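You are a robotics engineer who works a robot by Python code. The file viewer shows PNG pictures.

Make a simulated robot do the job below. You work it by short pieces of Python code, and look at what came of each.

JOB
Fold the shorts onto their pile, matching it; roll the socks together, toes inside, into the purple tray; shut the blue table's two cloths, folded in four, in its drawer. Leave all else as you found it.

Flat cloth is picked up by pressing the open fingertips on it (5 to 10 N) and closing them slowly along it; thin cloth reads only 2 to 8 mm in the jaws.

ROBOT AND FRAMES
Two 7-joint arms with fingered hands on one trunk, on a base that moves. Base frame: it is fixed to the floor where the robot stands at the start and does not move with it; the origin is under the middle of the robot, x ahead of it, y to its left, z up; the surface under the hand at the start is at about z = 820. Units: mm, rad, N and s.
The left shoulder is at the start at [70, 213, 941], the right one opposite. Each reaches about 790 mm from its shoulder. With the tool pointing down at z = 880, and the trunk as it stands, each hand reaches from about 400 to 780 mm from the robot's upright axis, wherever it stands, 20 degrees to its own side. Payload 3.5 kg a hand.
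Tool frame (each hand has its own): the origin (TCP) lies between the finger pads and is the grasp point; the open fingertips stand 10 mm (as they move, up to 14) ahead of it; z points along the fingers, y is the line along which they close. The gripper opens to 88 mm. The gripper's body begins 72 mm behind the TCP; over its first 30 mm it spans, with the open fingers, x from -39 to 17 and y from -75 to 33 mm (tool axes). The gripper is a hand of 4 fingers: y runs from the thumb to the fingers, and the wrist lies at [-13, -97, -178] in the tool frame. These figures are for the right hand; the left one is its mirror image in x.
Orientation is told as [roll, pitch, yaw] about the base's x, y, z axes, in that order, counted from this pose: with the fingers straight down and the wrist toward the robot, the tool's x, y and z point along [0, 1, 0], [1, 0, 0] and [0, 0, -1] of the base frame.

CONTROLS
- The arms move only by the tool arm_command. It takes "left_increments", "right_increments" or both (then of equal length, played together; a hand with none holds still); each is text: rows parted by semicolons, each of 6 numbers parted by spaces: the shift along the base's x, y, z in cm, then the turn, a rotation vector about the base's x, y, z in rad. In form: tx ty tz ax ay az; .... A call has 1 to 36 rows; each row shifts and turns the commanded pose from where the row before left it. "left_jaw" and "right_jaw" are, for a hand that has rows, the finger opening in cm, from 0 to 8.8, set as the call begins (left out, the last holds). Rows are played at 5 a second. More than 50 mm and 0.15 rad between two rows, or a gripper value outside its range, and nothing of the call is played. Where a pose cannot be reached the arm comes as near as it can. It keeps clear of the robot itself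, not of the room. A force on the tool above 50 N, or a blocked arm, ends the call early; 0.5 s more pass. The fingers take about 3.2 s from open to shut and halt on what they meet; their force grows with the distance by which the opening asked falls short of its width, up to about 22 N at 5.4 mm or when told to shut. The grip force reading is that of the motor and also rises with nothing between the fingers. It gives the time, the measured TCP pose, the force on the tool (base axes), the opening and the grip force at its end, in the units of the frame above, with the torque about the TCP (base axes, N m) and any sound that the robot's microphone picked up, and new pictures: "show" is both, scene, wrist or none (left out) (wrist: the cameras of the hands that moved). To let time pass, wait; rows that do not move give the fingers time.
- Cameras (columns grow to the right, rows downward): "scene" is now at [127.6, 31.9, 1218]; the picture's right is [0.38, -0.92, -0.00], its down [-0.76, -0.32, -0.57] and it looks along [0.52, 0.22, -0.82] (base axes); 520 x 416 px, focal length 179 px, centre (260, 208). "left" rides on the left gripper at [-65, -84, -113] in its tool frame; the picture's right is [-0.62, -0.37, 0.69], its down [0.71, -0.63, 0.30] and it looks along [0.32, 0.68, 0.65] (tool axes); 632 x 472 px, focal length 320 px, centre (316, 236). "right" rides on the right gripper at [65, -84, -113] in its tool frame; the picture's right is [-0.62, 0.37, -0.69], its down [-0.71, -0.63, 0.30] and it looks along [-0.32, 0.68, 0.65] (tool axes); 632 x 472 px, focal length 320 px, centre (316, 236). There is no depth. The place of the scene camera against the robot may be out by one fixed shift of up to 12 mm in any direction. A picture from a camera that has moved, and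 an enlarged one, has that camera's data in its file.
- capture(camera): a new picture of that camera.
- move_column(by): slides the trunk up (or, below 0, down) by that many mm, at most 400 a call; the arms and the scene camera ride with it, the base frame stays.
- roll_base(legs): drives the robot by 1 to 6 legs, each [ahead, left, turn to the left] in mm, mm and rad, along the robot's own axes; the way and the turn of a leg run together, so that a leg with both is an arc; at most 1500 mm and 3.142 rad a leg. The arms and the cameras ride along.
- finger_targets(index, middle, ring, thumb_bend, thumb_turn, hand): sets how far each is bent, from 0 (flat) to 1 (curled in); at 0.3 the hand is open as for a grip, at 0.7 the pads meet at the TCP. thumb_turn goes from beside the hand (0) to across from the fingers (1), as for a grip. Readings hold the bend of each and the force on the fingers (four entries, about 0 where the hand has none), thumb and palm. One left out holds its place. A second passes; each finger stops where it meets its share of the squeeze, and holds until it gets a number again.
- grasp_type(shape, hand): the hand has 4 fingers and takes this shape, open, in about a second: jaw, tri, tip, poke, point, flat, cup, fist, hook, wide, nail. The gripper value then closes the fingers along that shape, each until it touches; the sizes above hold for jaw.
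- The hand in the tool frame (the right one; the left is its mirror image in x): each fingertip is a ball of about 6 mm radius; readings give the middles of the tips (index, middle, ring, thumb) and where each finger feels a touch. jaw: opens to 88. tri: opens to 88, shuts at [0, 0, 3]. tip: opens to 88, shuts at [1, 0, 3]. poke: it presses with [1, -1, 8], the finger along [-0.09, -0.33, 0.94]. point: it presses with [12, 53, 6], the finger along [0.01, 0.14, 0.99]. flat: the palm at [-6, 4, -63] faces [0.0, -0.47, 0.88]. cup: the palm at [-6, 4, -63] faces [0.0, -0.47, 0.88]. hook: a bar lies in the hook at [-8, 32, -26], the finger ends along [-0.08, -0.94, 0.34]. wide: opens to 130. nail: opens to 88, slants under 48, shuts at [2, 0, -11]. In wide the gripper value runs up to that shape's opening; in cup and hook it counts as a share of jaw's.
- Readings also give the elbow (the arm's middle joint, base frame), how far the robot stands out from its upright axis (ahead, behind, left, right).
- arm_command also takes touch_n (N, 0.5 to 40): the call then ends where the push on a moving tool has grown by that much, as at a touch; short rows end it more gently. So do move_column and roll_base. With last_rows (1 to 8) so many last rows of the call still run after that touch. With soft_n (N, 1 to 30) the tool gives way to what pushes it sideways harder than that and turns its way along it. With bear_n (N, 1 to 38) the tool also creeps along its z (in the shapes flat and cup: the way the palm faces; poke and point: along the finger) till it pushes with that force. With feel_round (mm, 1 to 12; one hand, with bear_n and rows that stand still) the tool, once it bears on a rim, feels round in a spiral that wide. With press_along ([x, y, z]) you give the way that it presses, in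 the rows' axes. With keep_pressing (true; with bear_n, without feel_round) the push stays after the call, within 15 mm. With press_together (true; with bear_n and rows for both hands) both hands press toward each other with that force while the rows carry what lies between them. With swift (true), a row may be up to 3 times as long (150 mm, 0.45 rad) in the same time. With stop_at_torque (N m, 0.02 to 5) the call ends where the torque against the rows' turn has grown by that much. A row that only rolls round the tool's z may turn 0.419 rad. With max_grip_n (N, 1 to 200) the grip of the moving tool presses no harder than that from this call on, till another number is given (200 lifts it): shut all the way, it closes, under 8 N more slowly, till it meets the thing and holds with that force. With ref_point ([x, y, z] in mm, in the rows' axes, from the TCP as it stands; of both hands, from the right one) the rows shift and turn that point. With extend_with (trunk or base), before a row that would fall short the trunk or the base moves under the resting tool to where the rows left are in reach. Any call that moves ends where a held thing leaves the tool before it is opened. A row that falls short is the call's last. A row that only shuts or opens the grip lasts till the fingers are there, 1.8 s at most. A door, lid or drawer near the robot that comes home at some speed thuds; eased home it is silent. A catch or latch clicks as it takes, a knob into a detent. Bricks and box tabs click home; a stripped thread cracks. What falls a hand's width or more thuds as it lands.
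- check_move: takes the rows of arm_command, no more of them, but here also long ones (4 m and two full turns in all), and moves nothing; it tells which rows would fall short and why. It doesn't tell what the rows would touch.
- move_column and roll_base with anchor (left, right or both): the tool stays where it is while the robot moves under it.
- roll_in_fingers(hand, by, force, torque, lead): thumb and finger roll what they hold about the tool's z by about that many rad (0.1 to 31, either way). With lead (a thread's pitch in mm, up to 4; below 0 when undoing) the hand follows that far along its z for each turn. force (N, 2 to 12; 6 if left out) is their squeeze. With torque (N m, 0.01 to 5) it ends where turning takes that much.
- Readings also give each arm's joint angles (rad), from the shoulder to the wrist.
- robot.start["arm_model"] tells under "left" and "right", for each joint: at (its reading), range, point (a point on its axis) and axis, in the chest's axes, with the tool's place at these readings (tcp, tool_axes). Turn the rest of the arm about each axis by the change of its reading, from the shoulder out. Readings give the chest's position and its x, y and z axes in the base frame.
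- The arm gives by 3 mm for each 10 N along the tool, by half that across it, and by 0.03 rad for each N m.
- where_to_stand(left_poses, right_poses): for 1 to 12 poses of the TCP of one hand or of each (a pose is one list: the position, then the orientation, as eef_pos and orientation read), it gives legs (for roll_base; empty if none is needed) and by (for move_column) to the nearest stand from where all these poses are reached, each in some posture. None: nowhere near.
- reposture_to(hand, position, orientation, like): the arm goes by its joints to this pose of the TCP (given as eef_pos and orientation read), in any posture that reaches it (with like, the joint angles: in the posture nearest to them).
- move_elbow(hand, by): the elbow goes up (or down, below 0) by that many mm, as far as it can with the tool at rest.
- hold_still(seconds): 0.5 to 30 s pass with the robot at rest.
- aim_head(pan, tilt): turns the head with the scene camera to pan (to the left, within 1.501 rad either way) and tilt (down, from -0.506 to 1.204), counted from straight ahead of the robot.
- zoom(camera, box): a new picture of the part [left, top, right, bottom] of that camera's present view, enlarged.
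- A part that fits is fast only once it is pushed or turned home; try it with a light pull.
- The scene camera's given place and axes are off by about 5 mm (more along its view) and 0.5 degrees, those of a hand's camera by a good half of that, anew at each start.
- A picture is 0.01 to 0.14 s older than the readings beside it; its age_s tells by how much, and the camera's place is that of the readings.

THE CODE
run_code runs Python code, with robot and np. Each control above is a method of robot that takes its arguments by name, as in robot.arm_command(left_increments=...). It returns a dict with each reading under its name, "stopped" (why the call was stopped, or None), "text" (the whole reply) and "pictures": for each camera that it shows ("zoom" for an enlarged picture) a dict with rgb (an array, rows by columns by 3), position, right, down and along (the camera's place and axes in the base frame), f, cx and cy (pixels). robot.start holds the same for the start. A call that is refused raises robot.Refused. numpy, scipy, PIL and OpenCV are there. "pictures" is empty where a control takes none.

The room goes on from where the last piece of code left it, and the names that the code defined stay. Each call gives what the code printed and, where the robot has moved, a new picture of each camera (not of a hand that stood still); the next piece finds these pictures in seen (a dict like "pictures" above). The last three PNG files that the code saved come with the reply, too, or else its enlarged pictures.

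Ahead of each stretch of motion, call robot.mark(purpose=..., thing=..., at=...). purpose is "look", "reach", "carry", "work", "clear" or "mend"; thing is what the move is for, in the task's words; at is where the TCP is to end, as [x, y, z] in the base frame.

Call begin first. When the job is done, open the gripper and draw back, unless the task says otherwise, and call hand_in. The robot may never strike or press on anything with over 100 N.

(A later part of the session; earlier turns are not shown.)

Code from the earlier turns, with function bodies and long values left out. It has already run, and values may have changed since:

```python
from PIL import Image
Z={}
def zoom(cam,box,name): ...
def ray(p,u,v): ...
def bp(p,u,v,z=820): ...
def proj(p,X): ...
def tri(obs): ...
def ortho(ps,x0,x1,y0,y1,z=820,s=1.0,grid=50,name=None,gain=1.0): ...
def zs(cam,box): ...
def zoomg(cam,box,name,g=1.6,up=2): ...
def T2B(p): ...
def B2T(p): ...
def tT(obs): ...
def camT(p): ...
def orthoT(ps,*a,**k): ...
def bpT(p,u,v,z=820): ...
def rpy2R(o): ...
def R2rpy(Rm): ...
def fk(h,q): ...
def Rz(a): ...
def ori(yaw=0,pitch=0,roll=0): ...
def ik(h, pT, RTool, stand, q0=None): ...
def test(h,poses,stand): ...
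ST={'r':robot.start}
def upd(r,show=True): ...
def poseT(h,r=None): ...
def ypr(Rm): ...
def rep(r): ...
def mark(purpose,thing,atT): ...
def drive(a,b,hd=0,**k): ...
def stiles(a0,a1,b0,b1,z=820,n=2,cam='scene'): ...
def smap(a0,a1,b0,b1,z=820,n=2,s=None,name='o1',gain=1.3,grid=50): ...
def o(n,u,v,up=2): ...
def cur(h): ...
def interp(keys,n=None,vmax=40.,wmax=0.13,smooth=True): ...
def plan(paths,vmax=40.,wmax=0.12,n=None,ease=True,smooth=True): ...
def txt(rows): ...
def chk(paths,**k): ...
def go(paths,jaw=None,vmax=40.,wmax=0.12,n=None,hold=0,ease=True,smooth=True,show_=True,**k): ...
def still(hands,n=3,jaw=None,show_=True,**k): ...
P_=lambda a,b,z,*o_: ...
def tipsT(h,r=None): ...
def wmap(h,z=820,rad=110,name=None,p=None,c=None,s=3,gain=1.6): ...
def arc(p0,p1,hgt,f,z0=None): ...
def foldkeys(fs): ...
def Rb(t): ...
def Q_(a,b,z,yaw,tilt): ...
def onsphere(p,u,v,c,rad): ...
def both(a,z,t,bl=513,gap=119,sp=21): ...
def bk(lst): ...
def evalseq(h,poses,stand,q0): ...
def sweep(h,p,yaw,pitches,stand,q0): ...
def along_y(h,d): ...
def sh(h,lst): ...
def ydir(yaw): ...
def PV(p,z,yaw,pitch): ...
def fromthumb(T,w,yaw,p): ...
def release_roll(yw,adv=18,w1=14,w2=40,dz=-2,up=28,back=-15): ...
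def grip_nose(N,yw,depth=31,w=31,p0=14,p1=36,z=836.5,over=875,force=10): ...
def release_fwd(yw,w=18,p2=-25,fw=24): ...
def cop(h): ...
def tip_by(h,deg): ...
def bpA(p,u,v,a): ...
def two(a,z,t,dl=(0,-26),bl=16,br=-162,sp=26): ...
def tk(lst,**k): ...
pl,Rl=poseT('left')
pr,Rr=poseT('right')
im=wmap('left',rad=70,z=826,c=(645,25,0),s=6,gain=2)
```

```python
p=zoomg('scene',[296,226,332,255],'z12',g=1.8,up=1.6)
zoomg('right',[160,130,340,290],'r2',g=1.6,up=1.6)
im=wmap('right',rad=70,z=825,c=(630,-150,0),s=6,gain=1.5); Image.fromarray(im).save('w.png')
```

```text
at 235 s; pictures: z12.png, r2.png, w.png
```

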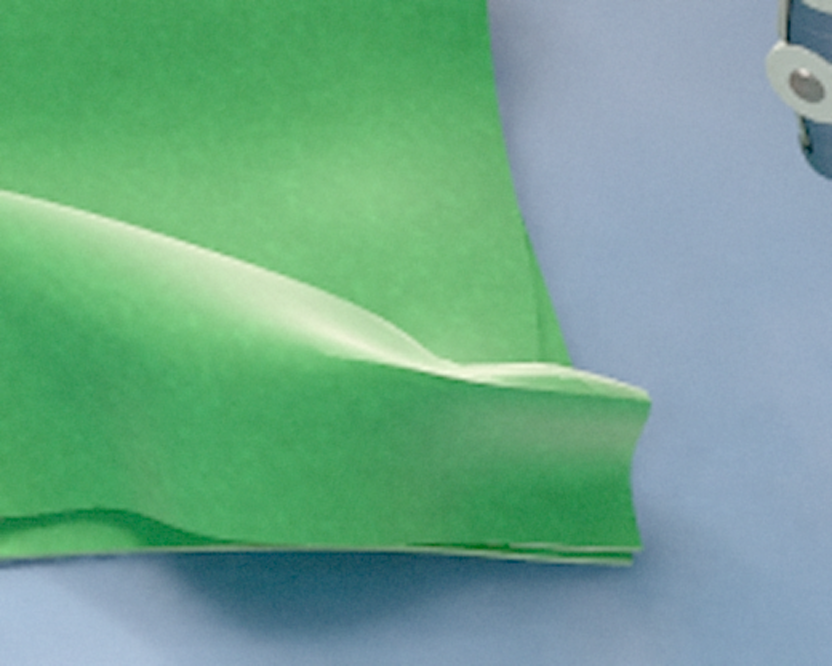

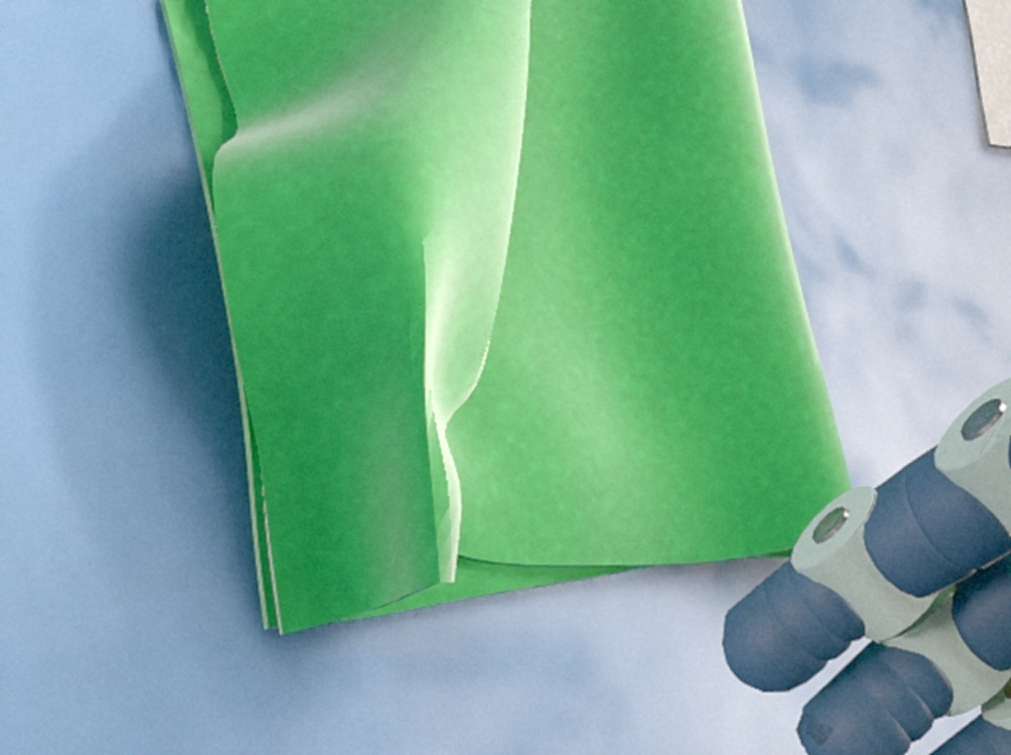

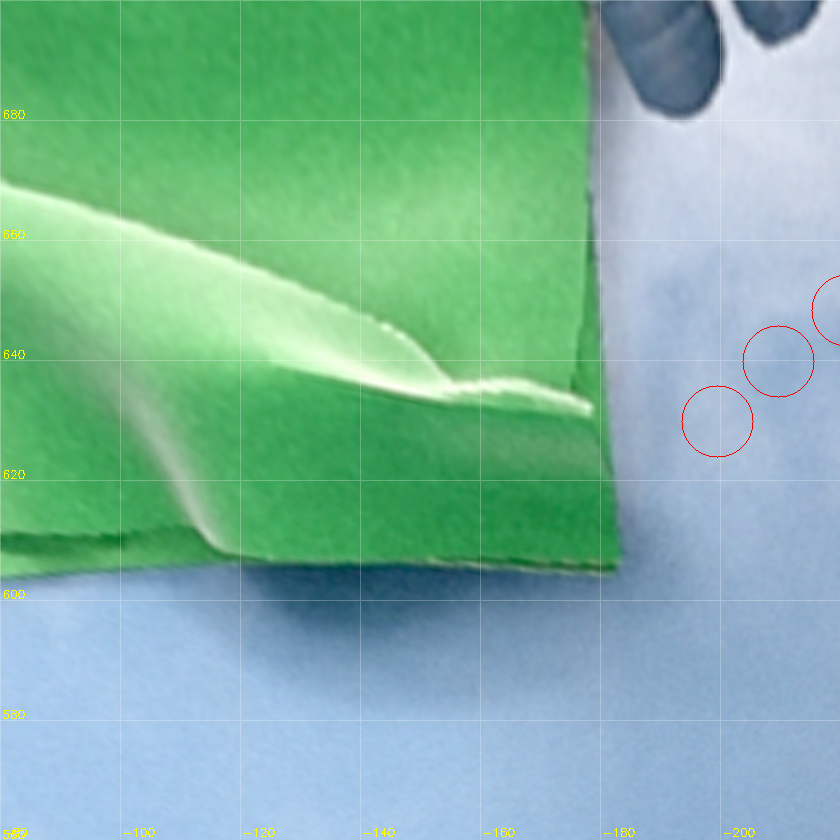

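```python
mark('mend','green cloth',(690,-160,850))
go({'right':[P_(623,-172,862,16,0),P_(624,-165,837,12,0)],'left':[P_(635,68,865,-42,0),P_(629,62,850,-42,0)]},jaw={'right':26,'left':38},vmax=16,show_=False)
still(['right'],n=6,jaw={'right':0},max_grip_n=8,show_=False)
go({'right':[P_(640,-164,858,12,0),P_(700,-160,872,12,0),P_(745,-158,860,12,0)]},vmax=18)
T2=smap(520,820,-230,130,z=821,n=2,gain=1.6)
```

```text
t 242.3 stopped: None
  left [628.7  61.9 849.5] [-41.8  -0.    0. ] F [0.2 0.1 0.4] w 38.7 g 0.1 ff [0.0, 0.1, 0.0, 0.1, 0.0, 0.0] q [ 2.11  0.61  1.16  2.2   0.82  0.19 -0.72]
  right [ 745.2 -159.2  859.1] [11.9  0.2  0.2] F [-0.5 -0.  -0.2] w 0.0 g 8.2 ff [0.1, 0.1, 0.0, 0.0, 0.0, 0.1] q [ 2.12  0.72  1.05  1.85  0.91  0.16 -0.67]
  base [189.  16.] 0.002 chest z 1028.8
  > right joints allow a turn about the tool's z of: [1.92, -4.189]
at 242 s; pictures: scene, right, left, o1.png
```

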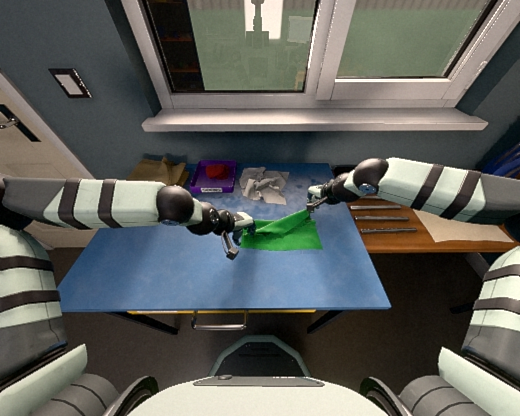

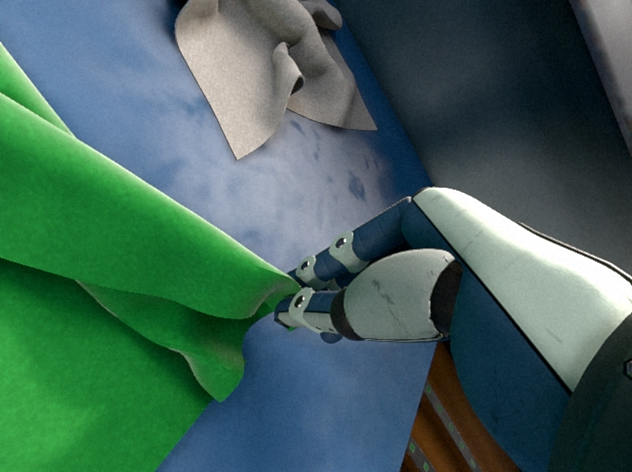

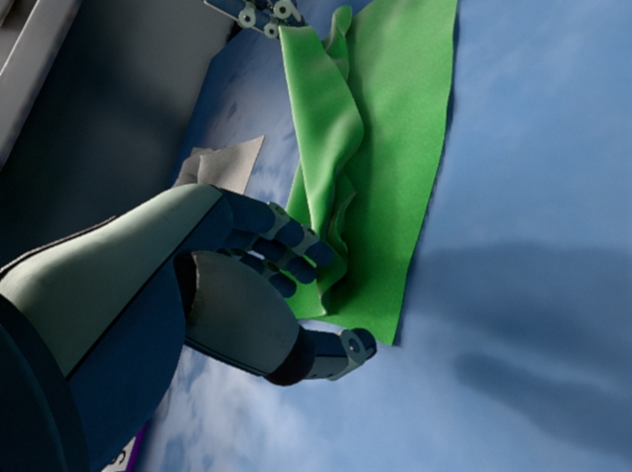

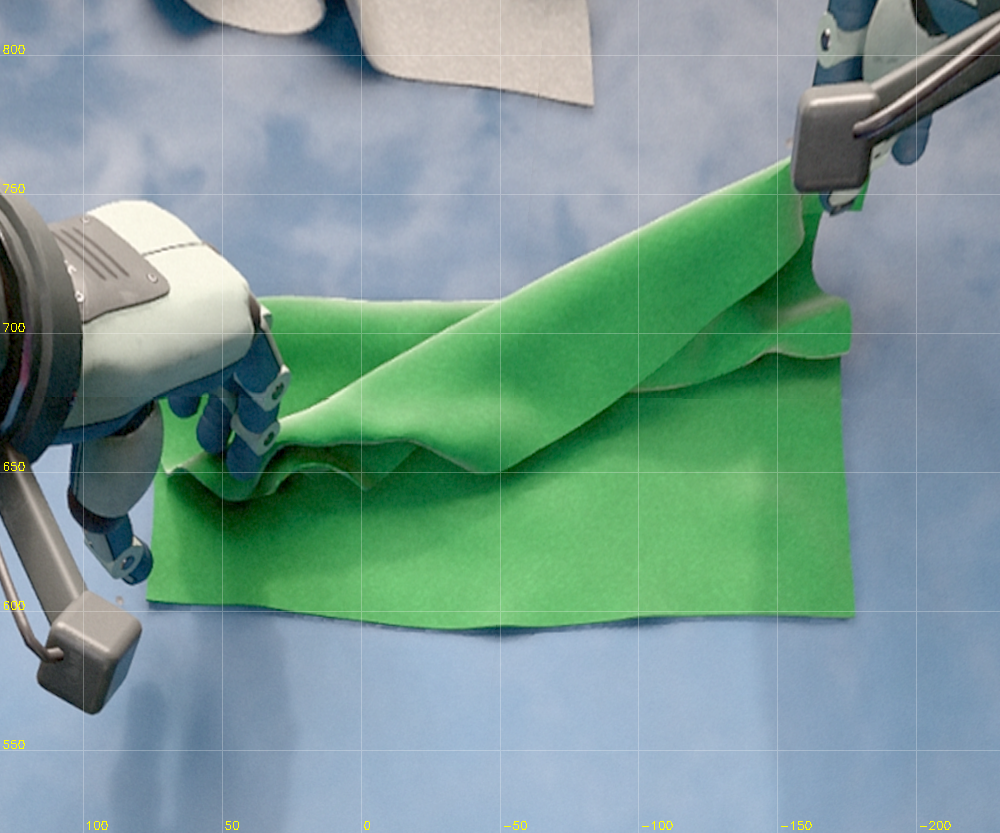

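```python
go({'right':[P_(752,-160,858,14,0)]},n=5,ease=False,jaw={'right':35},show_=False)
k={'right':[P_(735,-162,888,30,0),P_(660,-158,885,70,0),P_(618,-150,856,90,0)],'left':[P_(627,60,852,-52,0),P_(622,54,853,-72,0),P_(616,47,852,-90,0)]}
r=chk({'right':k['right']+[P_(618,-135,835,90,0),P_(640,-120,1000,90,0),P_(745,-120,1085,90,0),P_(700,-120,1020,90),P_(590,-120,900,90),P_(720,-120,840,90)],'left':k['left']+[P_(616,32,830,-90,0),P_(640,30,1000,-90,0),P_(745,30,1085,-90,0),P_(700,30,1020,-90),P_(590,30,900,-90),P_(720,30,840,-90)]},vmax=50,wmax=.15)
go(k,jaw={'left':35},vmax=25)
Image.fromarray(np.hstack([wmap('left',rad=60,z=820,s=4.4),wmap('right',rad=60,z=824,s=4.4)])).save('w.png')
```

```text
26 rows: every row is in reach
left fingertips at the last pose, as now bent (base frame): [[707.0, 103.0, 837.0], [721.0, 105.0, 837.0], [735.0, 106.0, 840.0], [705.0, 154.0, 838.0]]
right fingertips at the last pose, as now bent (base frame): [[721.0, 3.0, 837.0], [735.0, 6.0, 837.0], [749.0, 7.0, 840.0], [732.0, -43.0, 837.0]]
t 247.4 stopped: None
  left [615.4  46.3 852.9] [-89.8  -0.2  -0.1] F [0.1 0.1 0.5] w 34.8 g 0.0 ff [0.0, 0.0, 0.0, 0.0, 0.1, 0.1] q [ 2.04  0.61  1.14  1.95  0.61 -0.4  -1.6 ]
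  right [ 617.7 -149.4  855.5] [89.8 -0.   0.1] F [-0.9 -0.5 -0.1] w 34.7 g 0.0 ff [0.0, 0.0, 0.0, 0.0, 0.0, 0.0] q [ 2.2   0.94  0.95  1.96  0.71 -0.6  -1.91]
  base [189.  16.] 0.002 chest z 1029.6
  > left joints allow a turn about the tool's z of: [1.92, -2.618]
  > right joints allow a turn about the tool's z of: [5.236, -1.92]
at 247 s; pictures: scene, right, left, w.png
```

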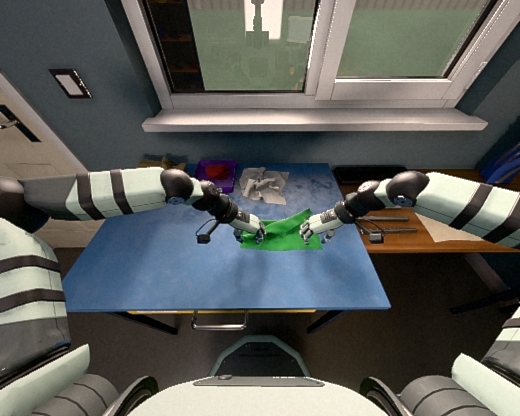

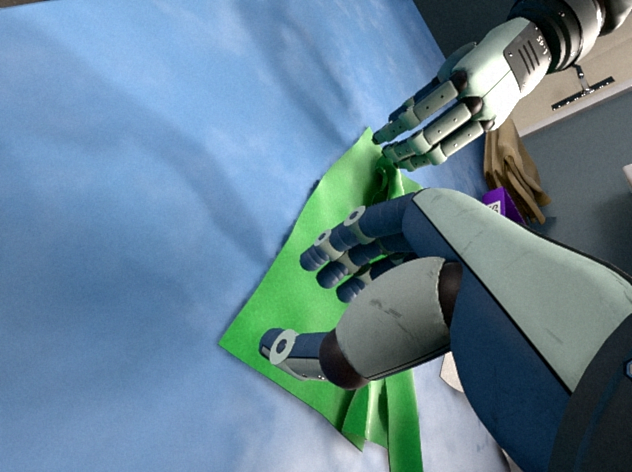

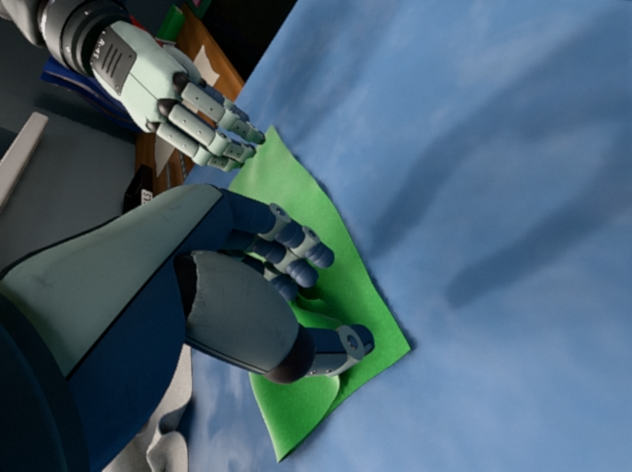

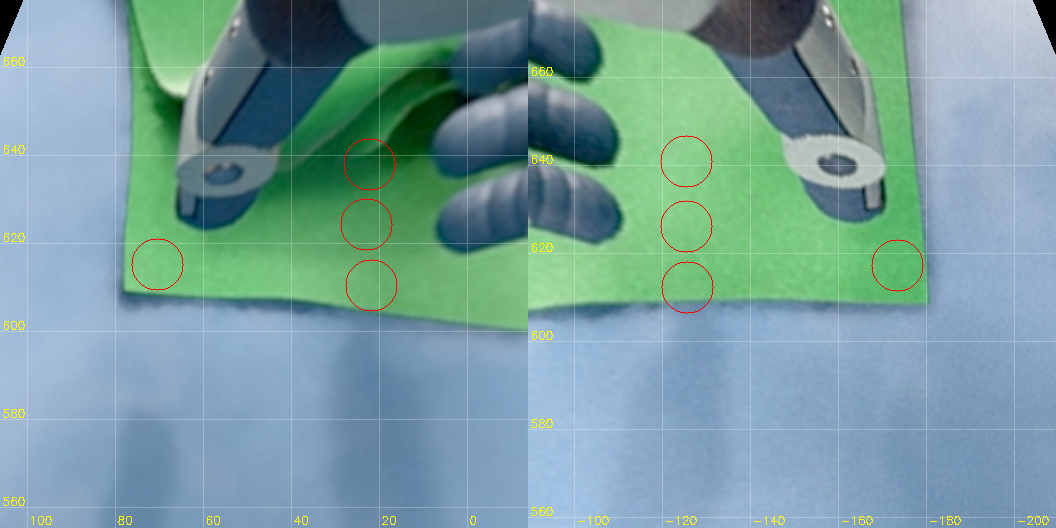

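```python
M0={h:np.array(ST['r'][h+'_moment']) for h in('left','right')}
go({'left':[P_(620,42,832,-90,0)],'right':[P_(623,-145,836,90,0)]},vmax=14,show_=False)
still(['left','right'],n=5,bear_n=8)
print(cop('left'),cop('right'))
go({h:[along_y(h,12)] for h in('left','right')},n=7,ease=False,hold=2,jaw={'left':0,'right':0},bear_n=8,max_grip_n=10)
zoomg('left',[270,220,440,380],'l4',g=1.8,up=1.3)
zoomg('right',[190,220,360,380],'r2',g=1.6,up=1.3)
```

```text
t 249.4 stopped: None
  left [619.8  41.7 829.5] [-90.4   0.1   0.2] F [0.  0.9 9.5] w 35.4 g 0.1 ff [0.1, 0.0, 0.1, 0.0, 0.0, 0.0] q [ 1.99  0.58  1.11  1.92  0.57 -0.36 -1.64]
  right [ 623.5 -144.3  832.9] [89.8  0.2 -0.2] F [-1.5 -1.4  9.6] w 35.8 g 0.0 ff [0.0, 0.0, 0.0, 0.1, 0.1, 0.0] q [ 2.11  0.92  0.96  1.93  0.68 -0.56 -1.94]
  base [189.  16.] 0.002 chest z 1030.3
  > left joints allow a turn about the tool's z of: [1.92, -2.618]
  > right joints allow a turn about the tool's z of: [5.236, -1.92]
(np.float64(-1.3), np.float64(-5.7)) (np.float64(-6.4), np.float64(-7.8))
t 251.8 stopped: None
  left [620.   28.7 830.7] [-90.5   0.3   0.2] F [ 0.4 -4.   7.4] w 0.0 g 9.9 ff [0.0, 0.0, 0.1, 0.0, 0.1, 0.0] q [ 1.98  0.55  1.12  1.91  0.56 -0.35 -1.61]
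  right [ 624.6 -131.1  833.6] [90.1  0.4 -0.3] F [-0.3  3.   8. ] w 0.0 g 9.9 ff [0.0, 0.0, 0.0, 0.0, 0.1, 0.0] q [ 2.1   0.89  0.98  1.94  0.66 -0.54 -1.91]
  base [189.  16.] 0.002 chest z 1030.2
  > left joints allow a turn about the tool's z of: [1.745, -2.443]
  > right joints allow a turn about the tool's z of: [5.236, -1.92]
at 252 s; pictures: scene, right, left, l4.png, r2.png
```

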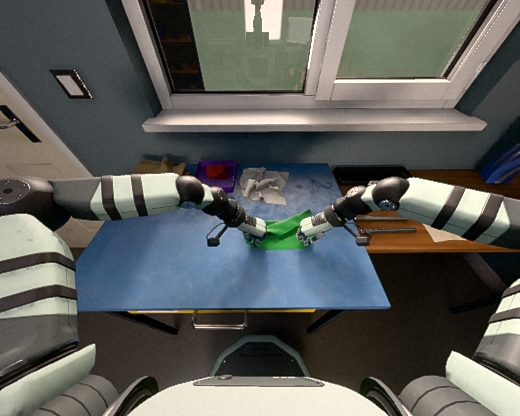

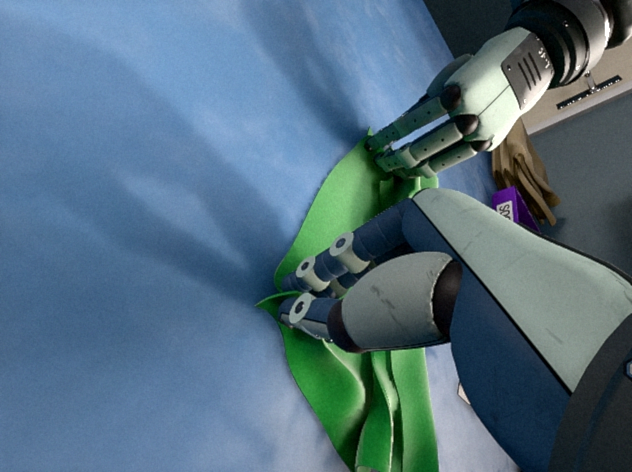

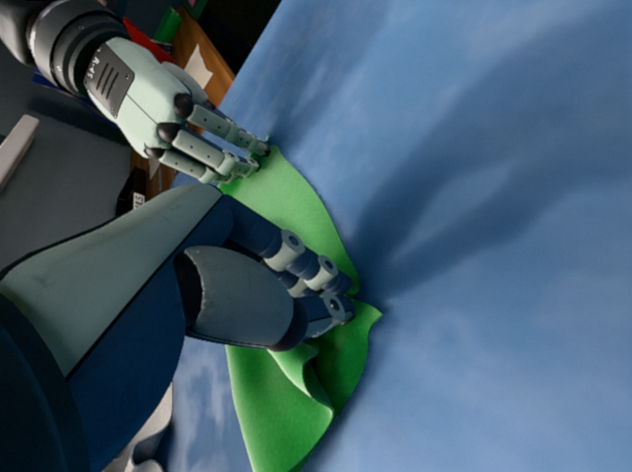

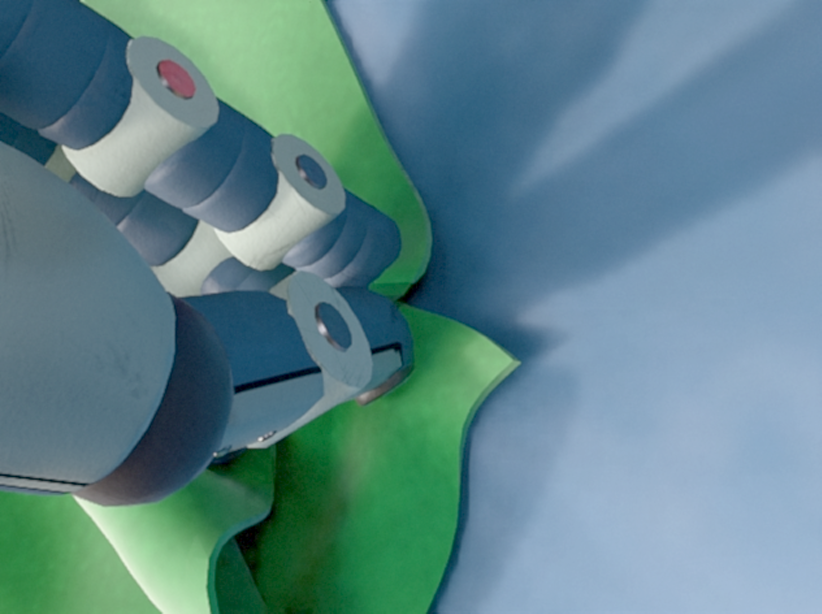

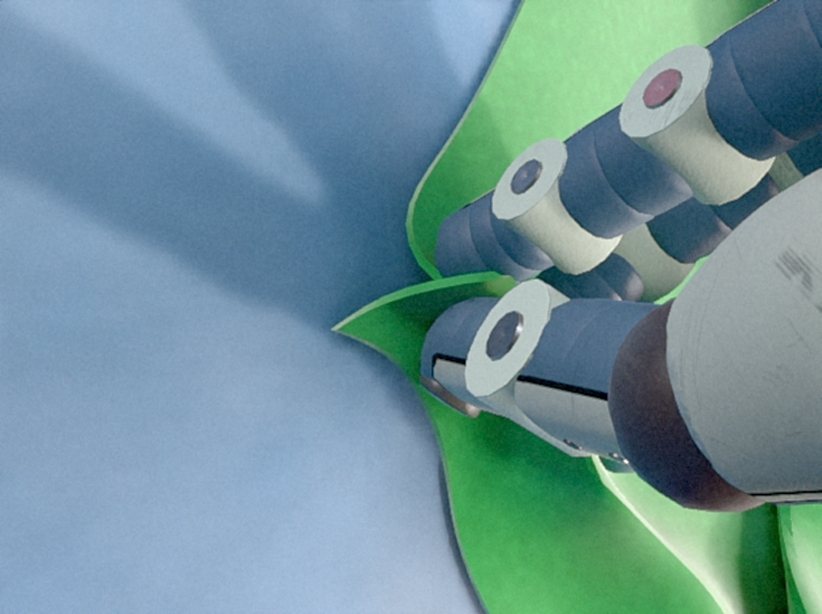

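```python
def pair(a,z,c=-51,gap=156,p=0,dz=4,da=3): return P_(a,c+gap/2,z,-90,p),P_(a+da,c-gap/2,z+dz,90,p)
def pk(lst,**k):
    x=[pair(*l,**k) for l in lst]; return {'left':[i[0] for i in x],'right':[i[1] for i in x]}
mark('work','green cloth',(720,27,1090))
go(pk([(622,870)]),vmax=14,show_=False)
r=ST['r']; print(r['left_grip_force'],r['right_grip_force'],B2T(r['left_wrist_force']).round(1),B2T(r['right_wrist_force']).round(1),r['stopped'])
zoomg('scene',[225,195,345,275],'z11',g=1.6,up=1.6)
```

```text
10.1 9.9 [-0.  -1.7  0.3] [-1.2  1.2 -0.2] None
at 253 s; pictures: scene, right, left, z11.png
```

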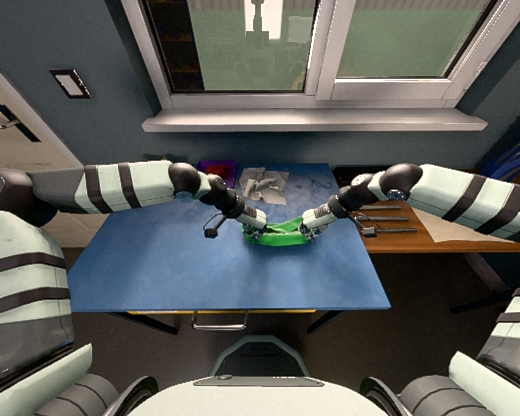

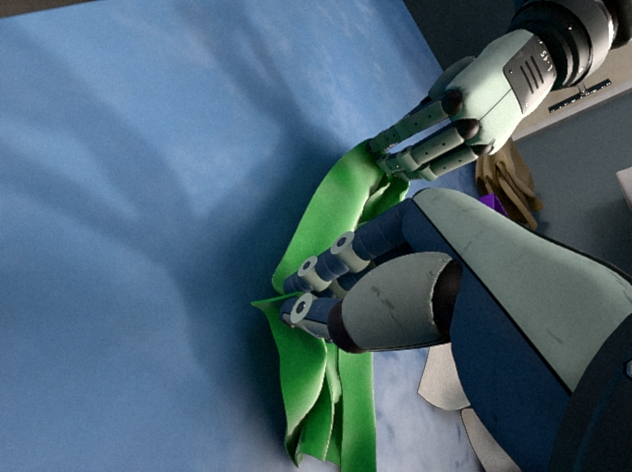

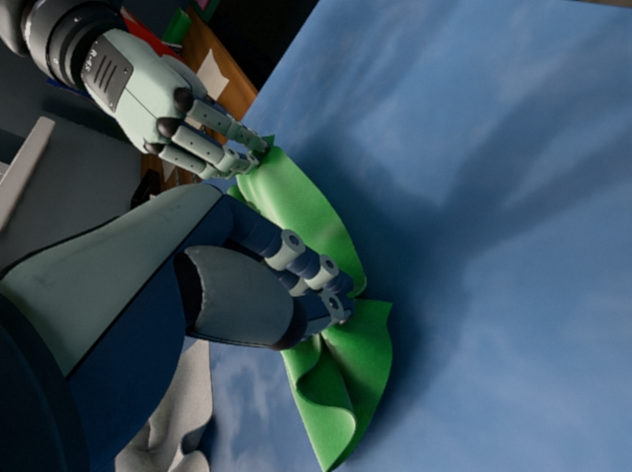

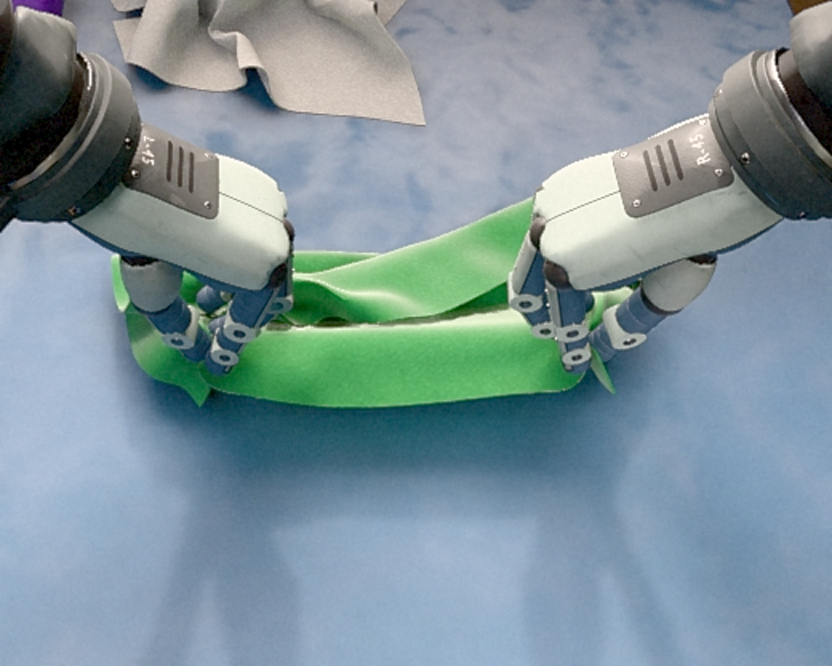

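```python
k=pk([(660,970),(715,1085)],gap=155)
r=chk(k,vmax=30)
if 'every row' in r['text']:
    go(k,vmax=30)
    zoomg('scene',[205,110,365,250],'z11',g=1.6,up=1.8)
```

```text
9 rows: every row is in reach
left fingertips at the last pose, as now bent (base frame): [[699.0, 122.0, 1081.0], [714.0, 124.0, 1080.0], [727.0, 131.0, 1084.0], [704.0, 132.0, 1083.0]]
right fingertips at the last pose, as now bent (base frame): [[723.0, -25.0, 1085.0], [738.0, -21.0, 1084.0], [752.0, -27.0, 1089.0], [731.0, -34.0, 1086.0]]
t 256.0 stopped: None
  left [ 715.3   27.3 1085.3] [-89.7  -0.3  -0.1] F [-0.1 -1.3  0.5] w 0.0 g 10.4 ff [0.0, 0.0, 0.0, 0.1, 0.0, 0.0] q [ 2.38  0.17  1.02  1.02  0.72 -1.23 -1.66]
  right [ 718.4 -129.2 1088.4] [90.  -0.3  0. ] F [-0.9  1.3  0. ] w 0.0 g 10.3 ff [0.0, 0.1, 0.0, 0.0, 0.0, 0.0] q [ 2.46  0.34  0.8   1.02  0.84 -1.41 -1.99]
  base [189.  16.] 0.002 chest z 1028.9
  > left joints allow a turn about the tool's z of: [0.524, -1.92]
  > right joints allow a turn about the tool's z of: [2.618, -0.524]
at 256 s; pictures: scene, right, left, z11.png
```

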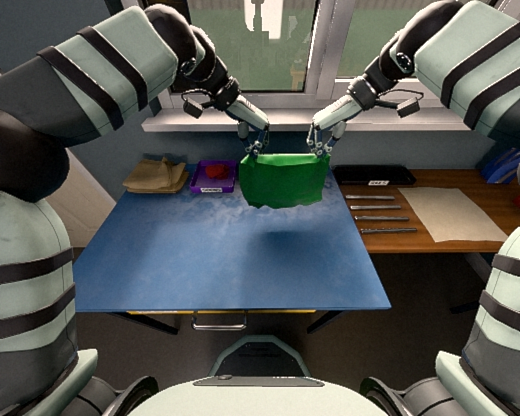

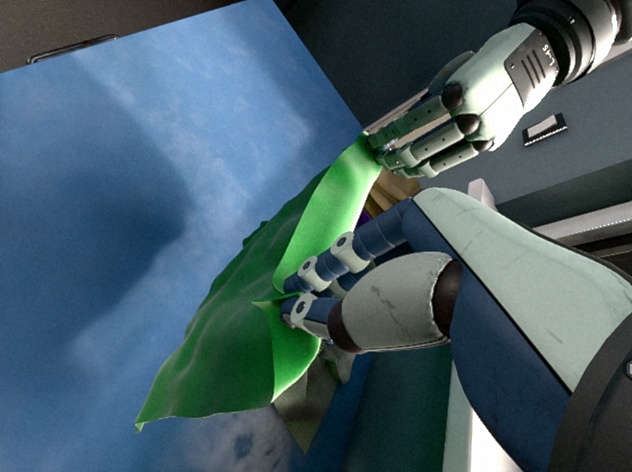

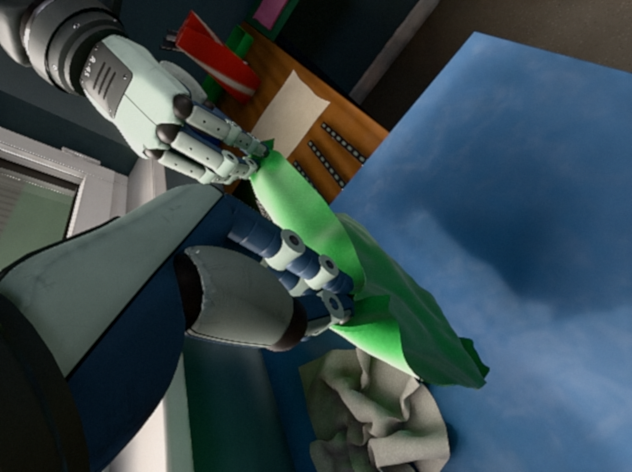

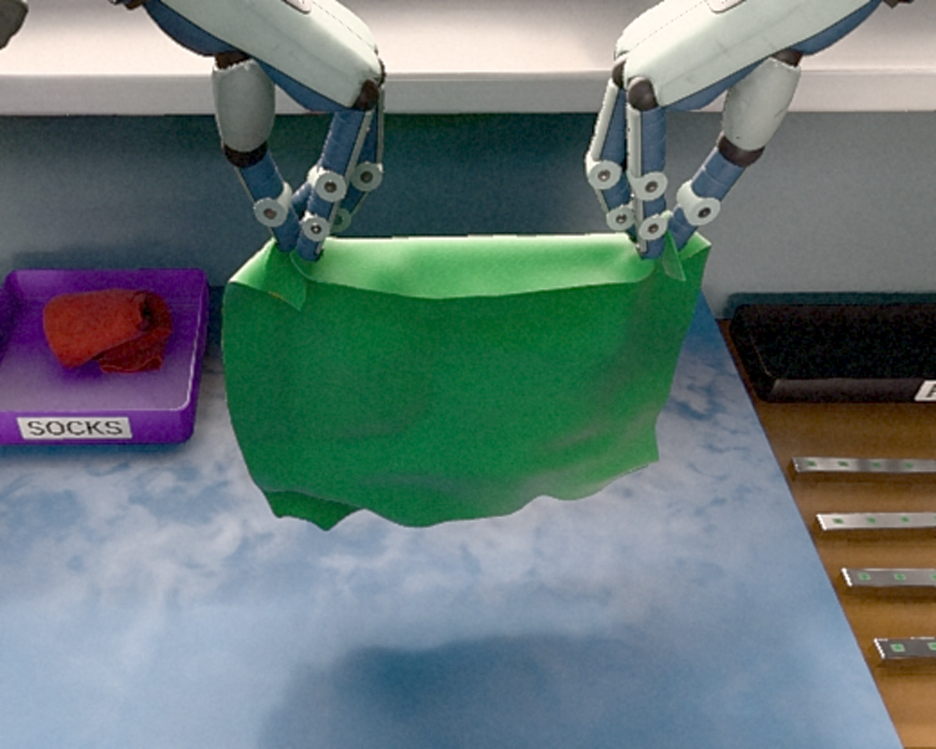

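```python
for a in (715,730,745): print(a,bpA(Z['z11'],275/1.8,517/1.8,a),bpA(Z['z11'],430/1.8,527/1.8,a),bpA(Z['z11'],659/1.8,461/1.8,a))
k=pk([(640,1082),(572,1068),(585,1042),(665,975),(755,905)],gap=155)
r=chk(k,vmax=20)
if 'every row' in r['text']:
    go(k,vmax=20)
    T2=smap(520,850,-230,130,z=820,n=2,gain=1.6)
```

```text
715 [715.  51. 887.] [715. -43. 877.] [ 715. -168.  934.]
730 [730.  52. 870.] [730. -45. 860.] [ 730. -175.  919.]
745 [745.  54. 853.] [745. -48. 843.] [ 745. -182.  904.]
22 rows: every row is in reach
left fingertips at the last pose, as now bent (base frame): [[738.0, 127.0, 901.0], [753.0, 129.0, 901.0], [766.0, 136.0, 904.0], [743.0, 136.0, 902.0]]
right fingertips at the last pose, as now bent (base frame): [[763.0, -19.0, 905.0], [777.0, -15.0, 904.0], [791.0, -21.0, 909.0], [770.0, -28.0, 906.0]]
t 263.7 stopped: None
  left [754.4  25.7 904.5] [-90.4   0.2  -0.1] F [ 0.2 -1.1  0.5] w 0.0 g 10.1 ff [0.0, 0.1, 0.1, 0.0, 0.0, 0.1] q [ 2.03  0.25  1.05  1.15  0.61 -0.87 -1.77]
  right [ 758.3 -128.5  910.1] [90.   0.4  0.4] F [-1.2  0.7 -0.2] w 0.0 g 10.0 ff [0.0, 0.1, 0.1, 0.1, 0.1, 0.1] q [ 2.1   0.48  0.9   1.18  0.67 -1.03 -2.  ]
  base [189.  16.] 0.002 chest z 1029.3
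  > left joints allow a turn about the tool's z of: [0.698, -2.269]
  > right joints allow a turn about the tool's z of: [2.967, -1.047]
at 265 s; pictures: scene, right, left, o1.png
```

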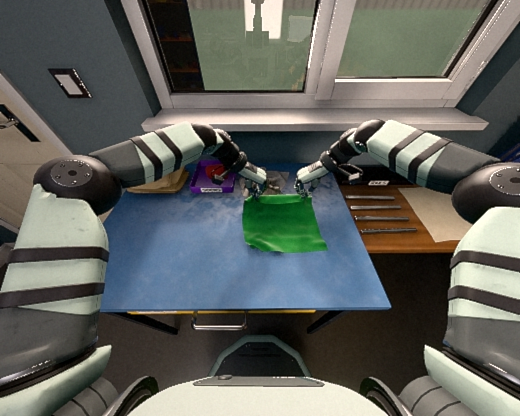

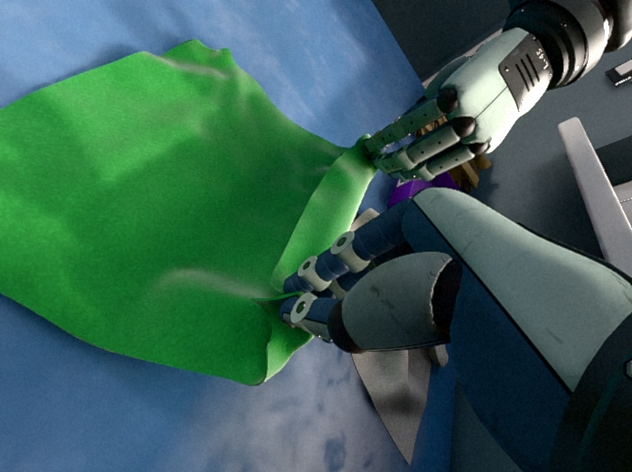

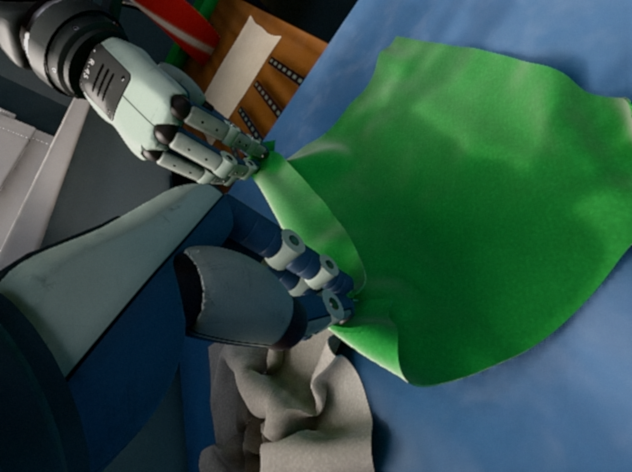

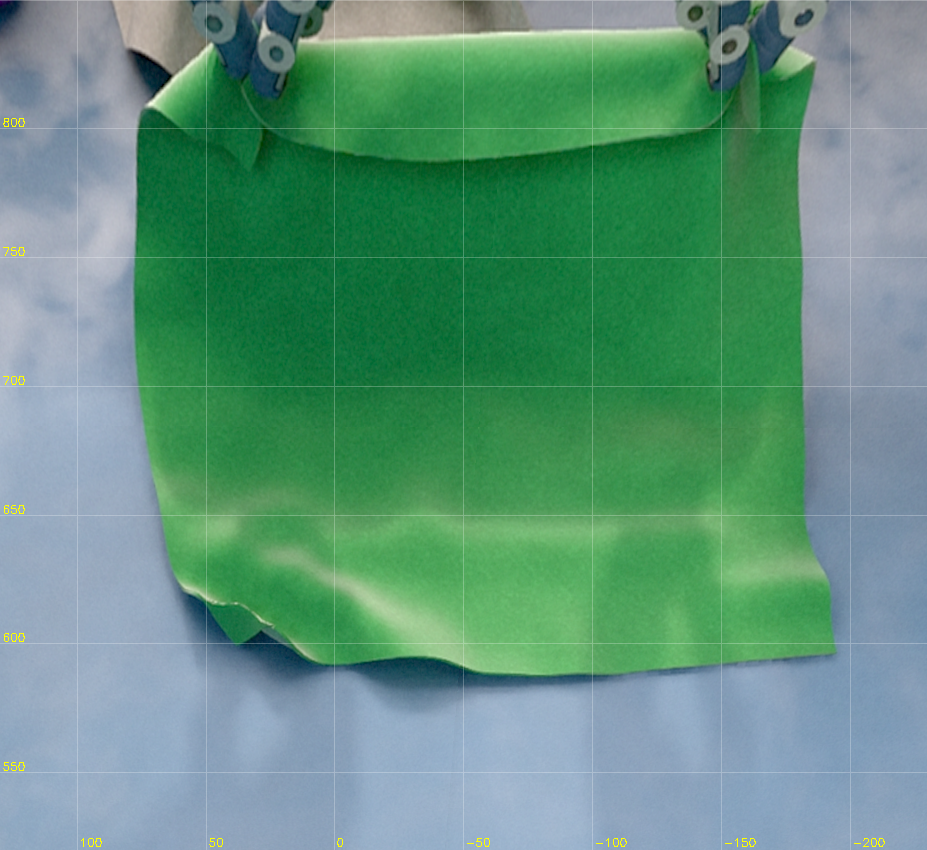

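```python
k={'left':[],'right':[]}
for a,z,c in [(725,908,-52),(680,905,-55),(638,888,-58),(612,858,-60)]:
    l,r_=pair(a,z,c=c,gap=155,da=4+(755-a)/143*6); k['left'].append(l); k['right'].append(r_)
go(k,vmax=15)
T2=smap(520,800,-230,130,z=820,n=2,gain=1.6)
```

```text
t 269.3 stopped: None
  left [611.9  17.8 858. ] [-90.   -0.    0.1] F [ 0.3 -1.3  0.3] w 0.0 g 9.6 ff [0.0, 0.0, 0.0, 0.1, 0.1, 0.1] q [ 2.03  0.54  1.18  1.94  0.61 -0.37 -1.54]
  right [ 621.1 -138.   861.8] [89.8 -0.1 -0.2] F [-0.6  0.8  0.1] w 0.0 g 10.0 ff [0.0, 0.1, 0.0, 0.0, 0.0, 0.0] q [ 2.16  0.92  1.02  1.95  0.74 -0.59 -1.89]
  base [189.  16.] 0.002 chest z 1029.2
  > left joints allow a turn about the tool's z of: [1.745, -2.269]
  > right joints allow a turn about the tool's z of: [5.236, -1.92]
at 271 s; pictures: scene, right, left, o1.png
```

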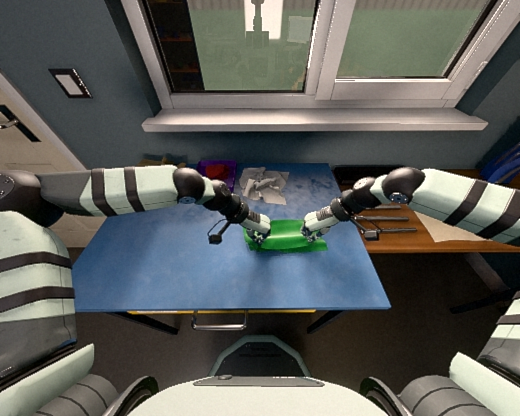

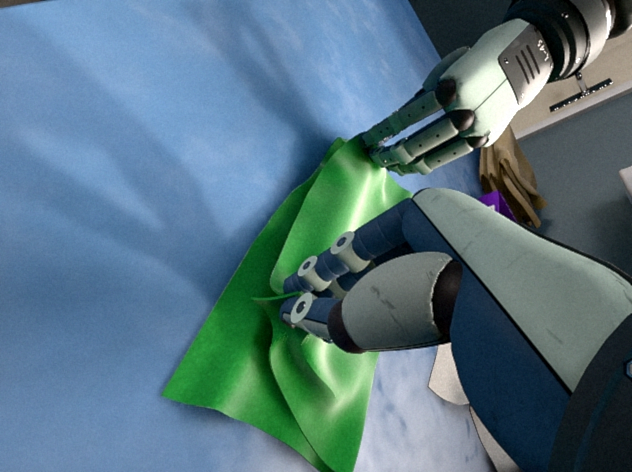

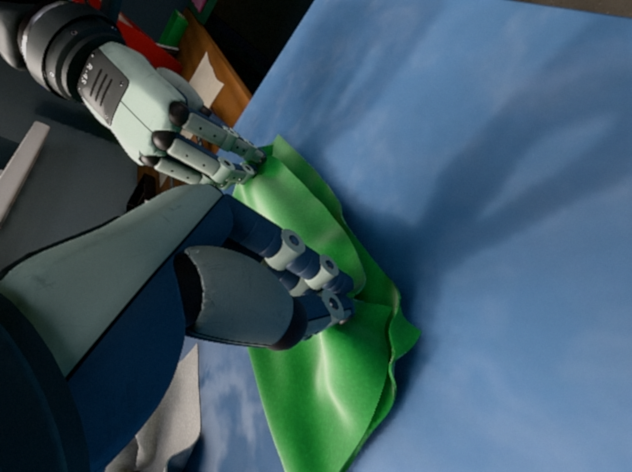

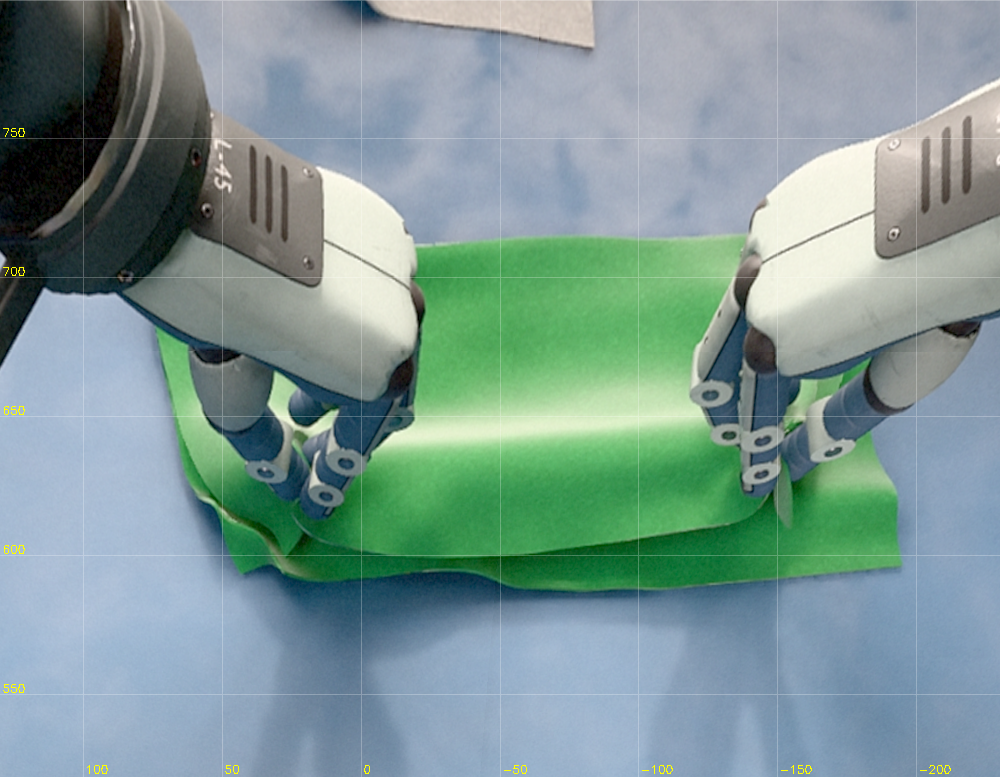

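```python
print(poseT('left'),poseT('right'))
smap(520,1040,-280,200)
```

```text
(array([611.86707887,  17.7957242 , 858.        ]), array([[ 9.99997683e-01,  7.96326711e-04,  1.99999803e-03],
       [ 7.96325118e-04, -9.99999683e-01,  1.59265236e-06],
       [ 1.99999867e-03,  2.16840434e-19, -9.99998000e-01]])) (array([ 621.07239588, -137.98216941,  861.8       ]), array([[-0.99999161,  0.00279632,  0.00299439],
       [ 0.00279031,  0.99999409, -0.00200837],
       [-0.00299999, -0.002     , -0.9999935 ]]))
at 272 s; pictures: o1.png
```

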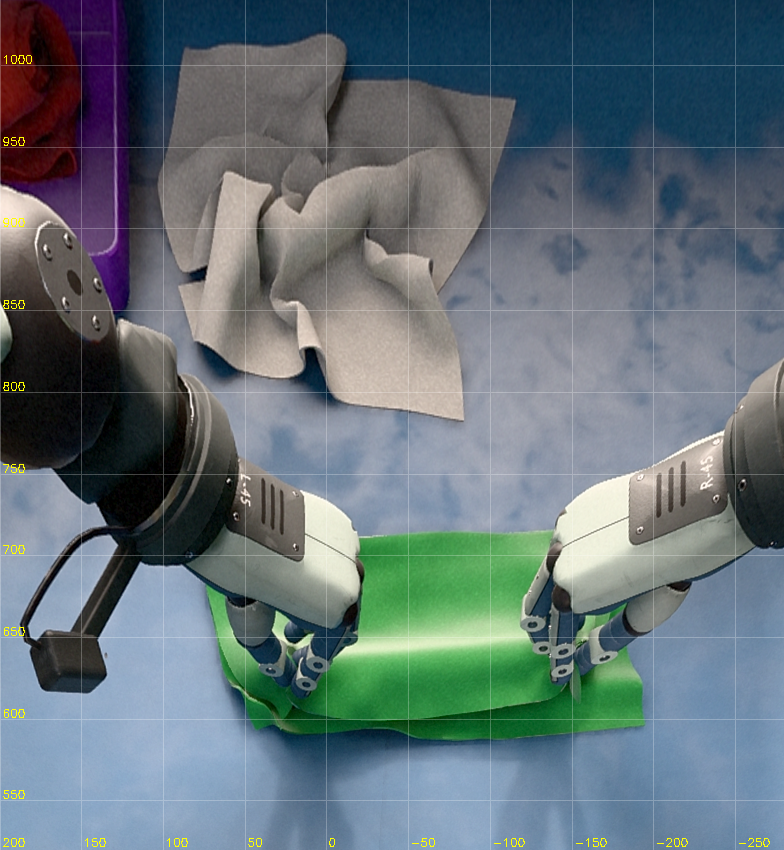

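```python
smap(540,760,-240,120,name='o1')
pl=robot.capture(camera='left')['pictures']['left']; pr=robot.capture(camera='right')['pictures']['right']
im=np.concatenate([pl['rgb'],pr['rgb']],1)
Image.fromarray((255*(im/255.)**(1/1.4)).astype(np.uint8)).save('o2.png')
```

```text
at 272 s; pictures: o1.png, o2.png
```

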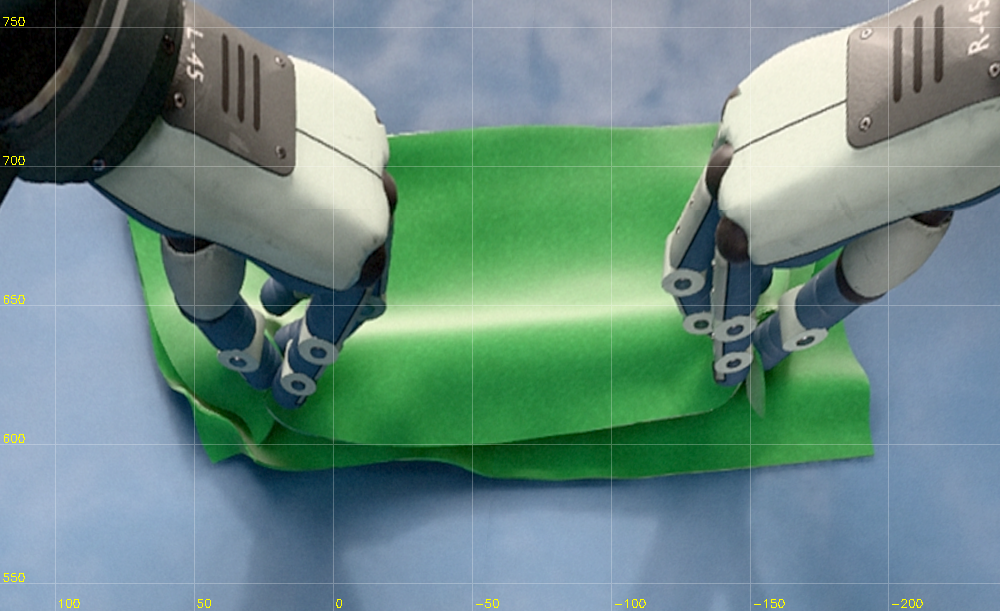

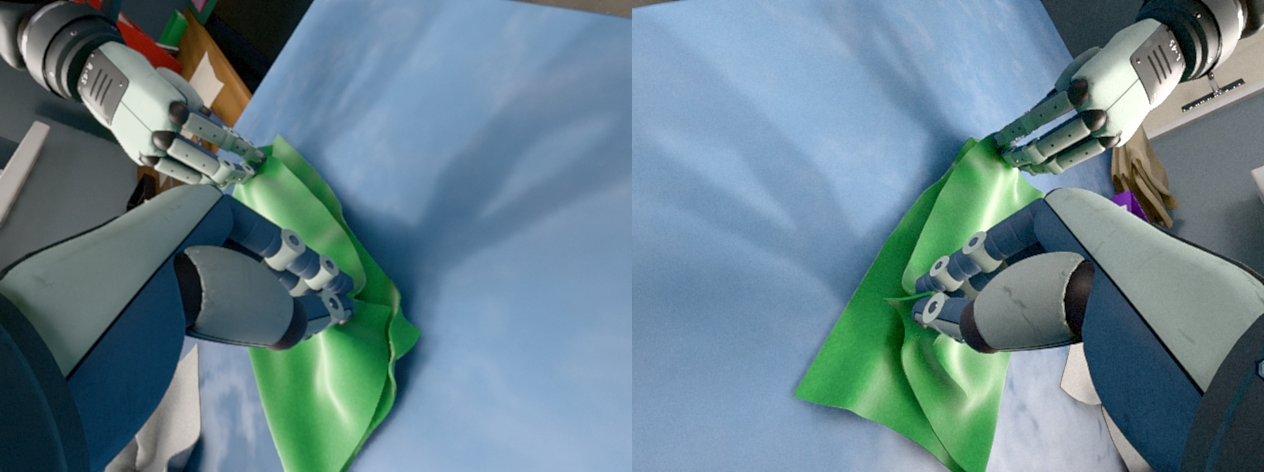

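```python
mark('work','green cloth: first fold',[605,18,832])
r=go({'left':[P_(605,18,834,-90)],'right':[P_(615,-138,838,90)]},vmax=10)
smap(540,760,-240,120,name='o1')
```

```text
t 272.8 stopped: None
  left [605.2  18.4 833.8] [-90.   -0.    0.2] F [ 0.2 -1.   1. ] w 0.0 g 9.7 ff [0.1, 0.0, 0.1, 0.1, 0.0, 0.0] q [ 1.97  0.55  1.18  1.96  0.61 -0.3  -1.56]
  right [ 614.8 -137.7  837.6] [90.4 -0.1 -0.2] F [-1.2  0.7  0.1] w 0.0 g 9.4 ff [0.1, 0.1, 0.1, 0.1, 0.1, 0.0] q [ 2.12  0.92  0.99  1.98  0.7  -0.54 -1.92]
  base [189.  16.] 0.002 chest z 1029.2
  > left joints allow a turn about the tool's z of: [1.745, -2.443]
  > right joints allow a turn about the tool's z of: [5.236, -1.92]
at 273 s; pictures: scene, right, left, o1.png
```

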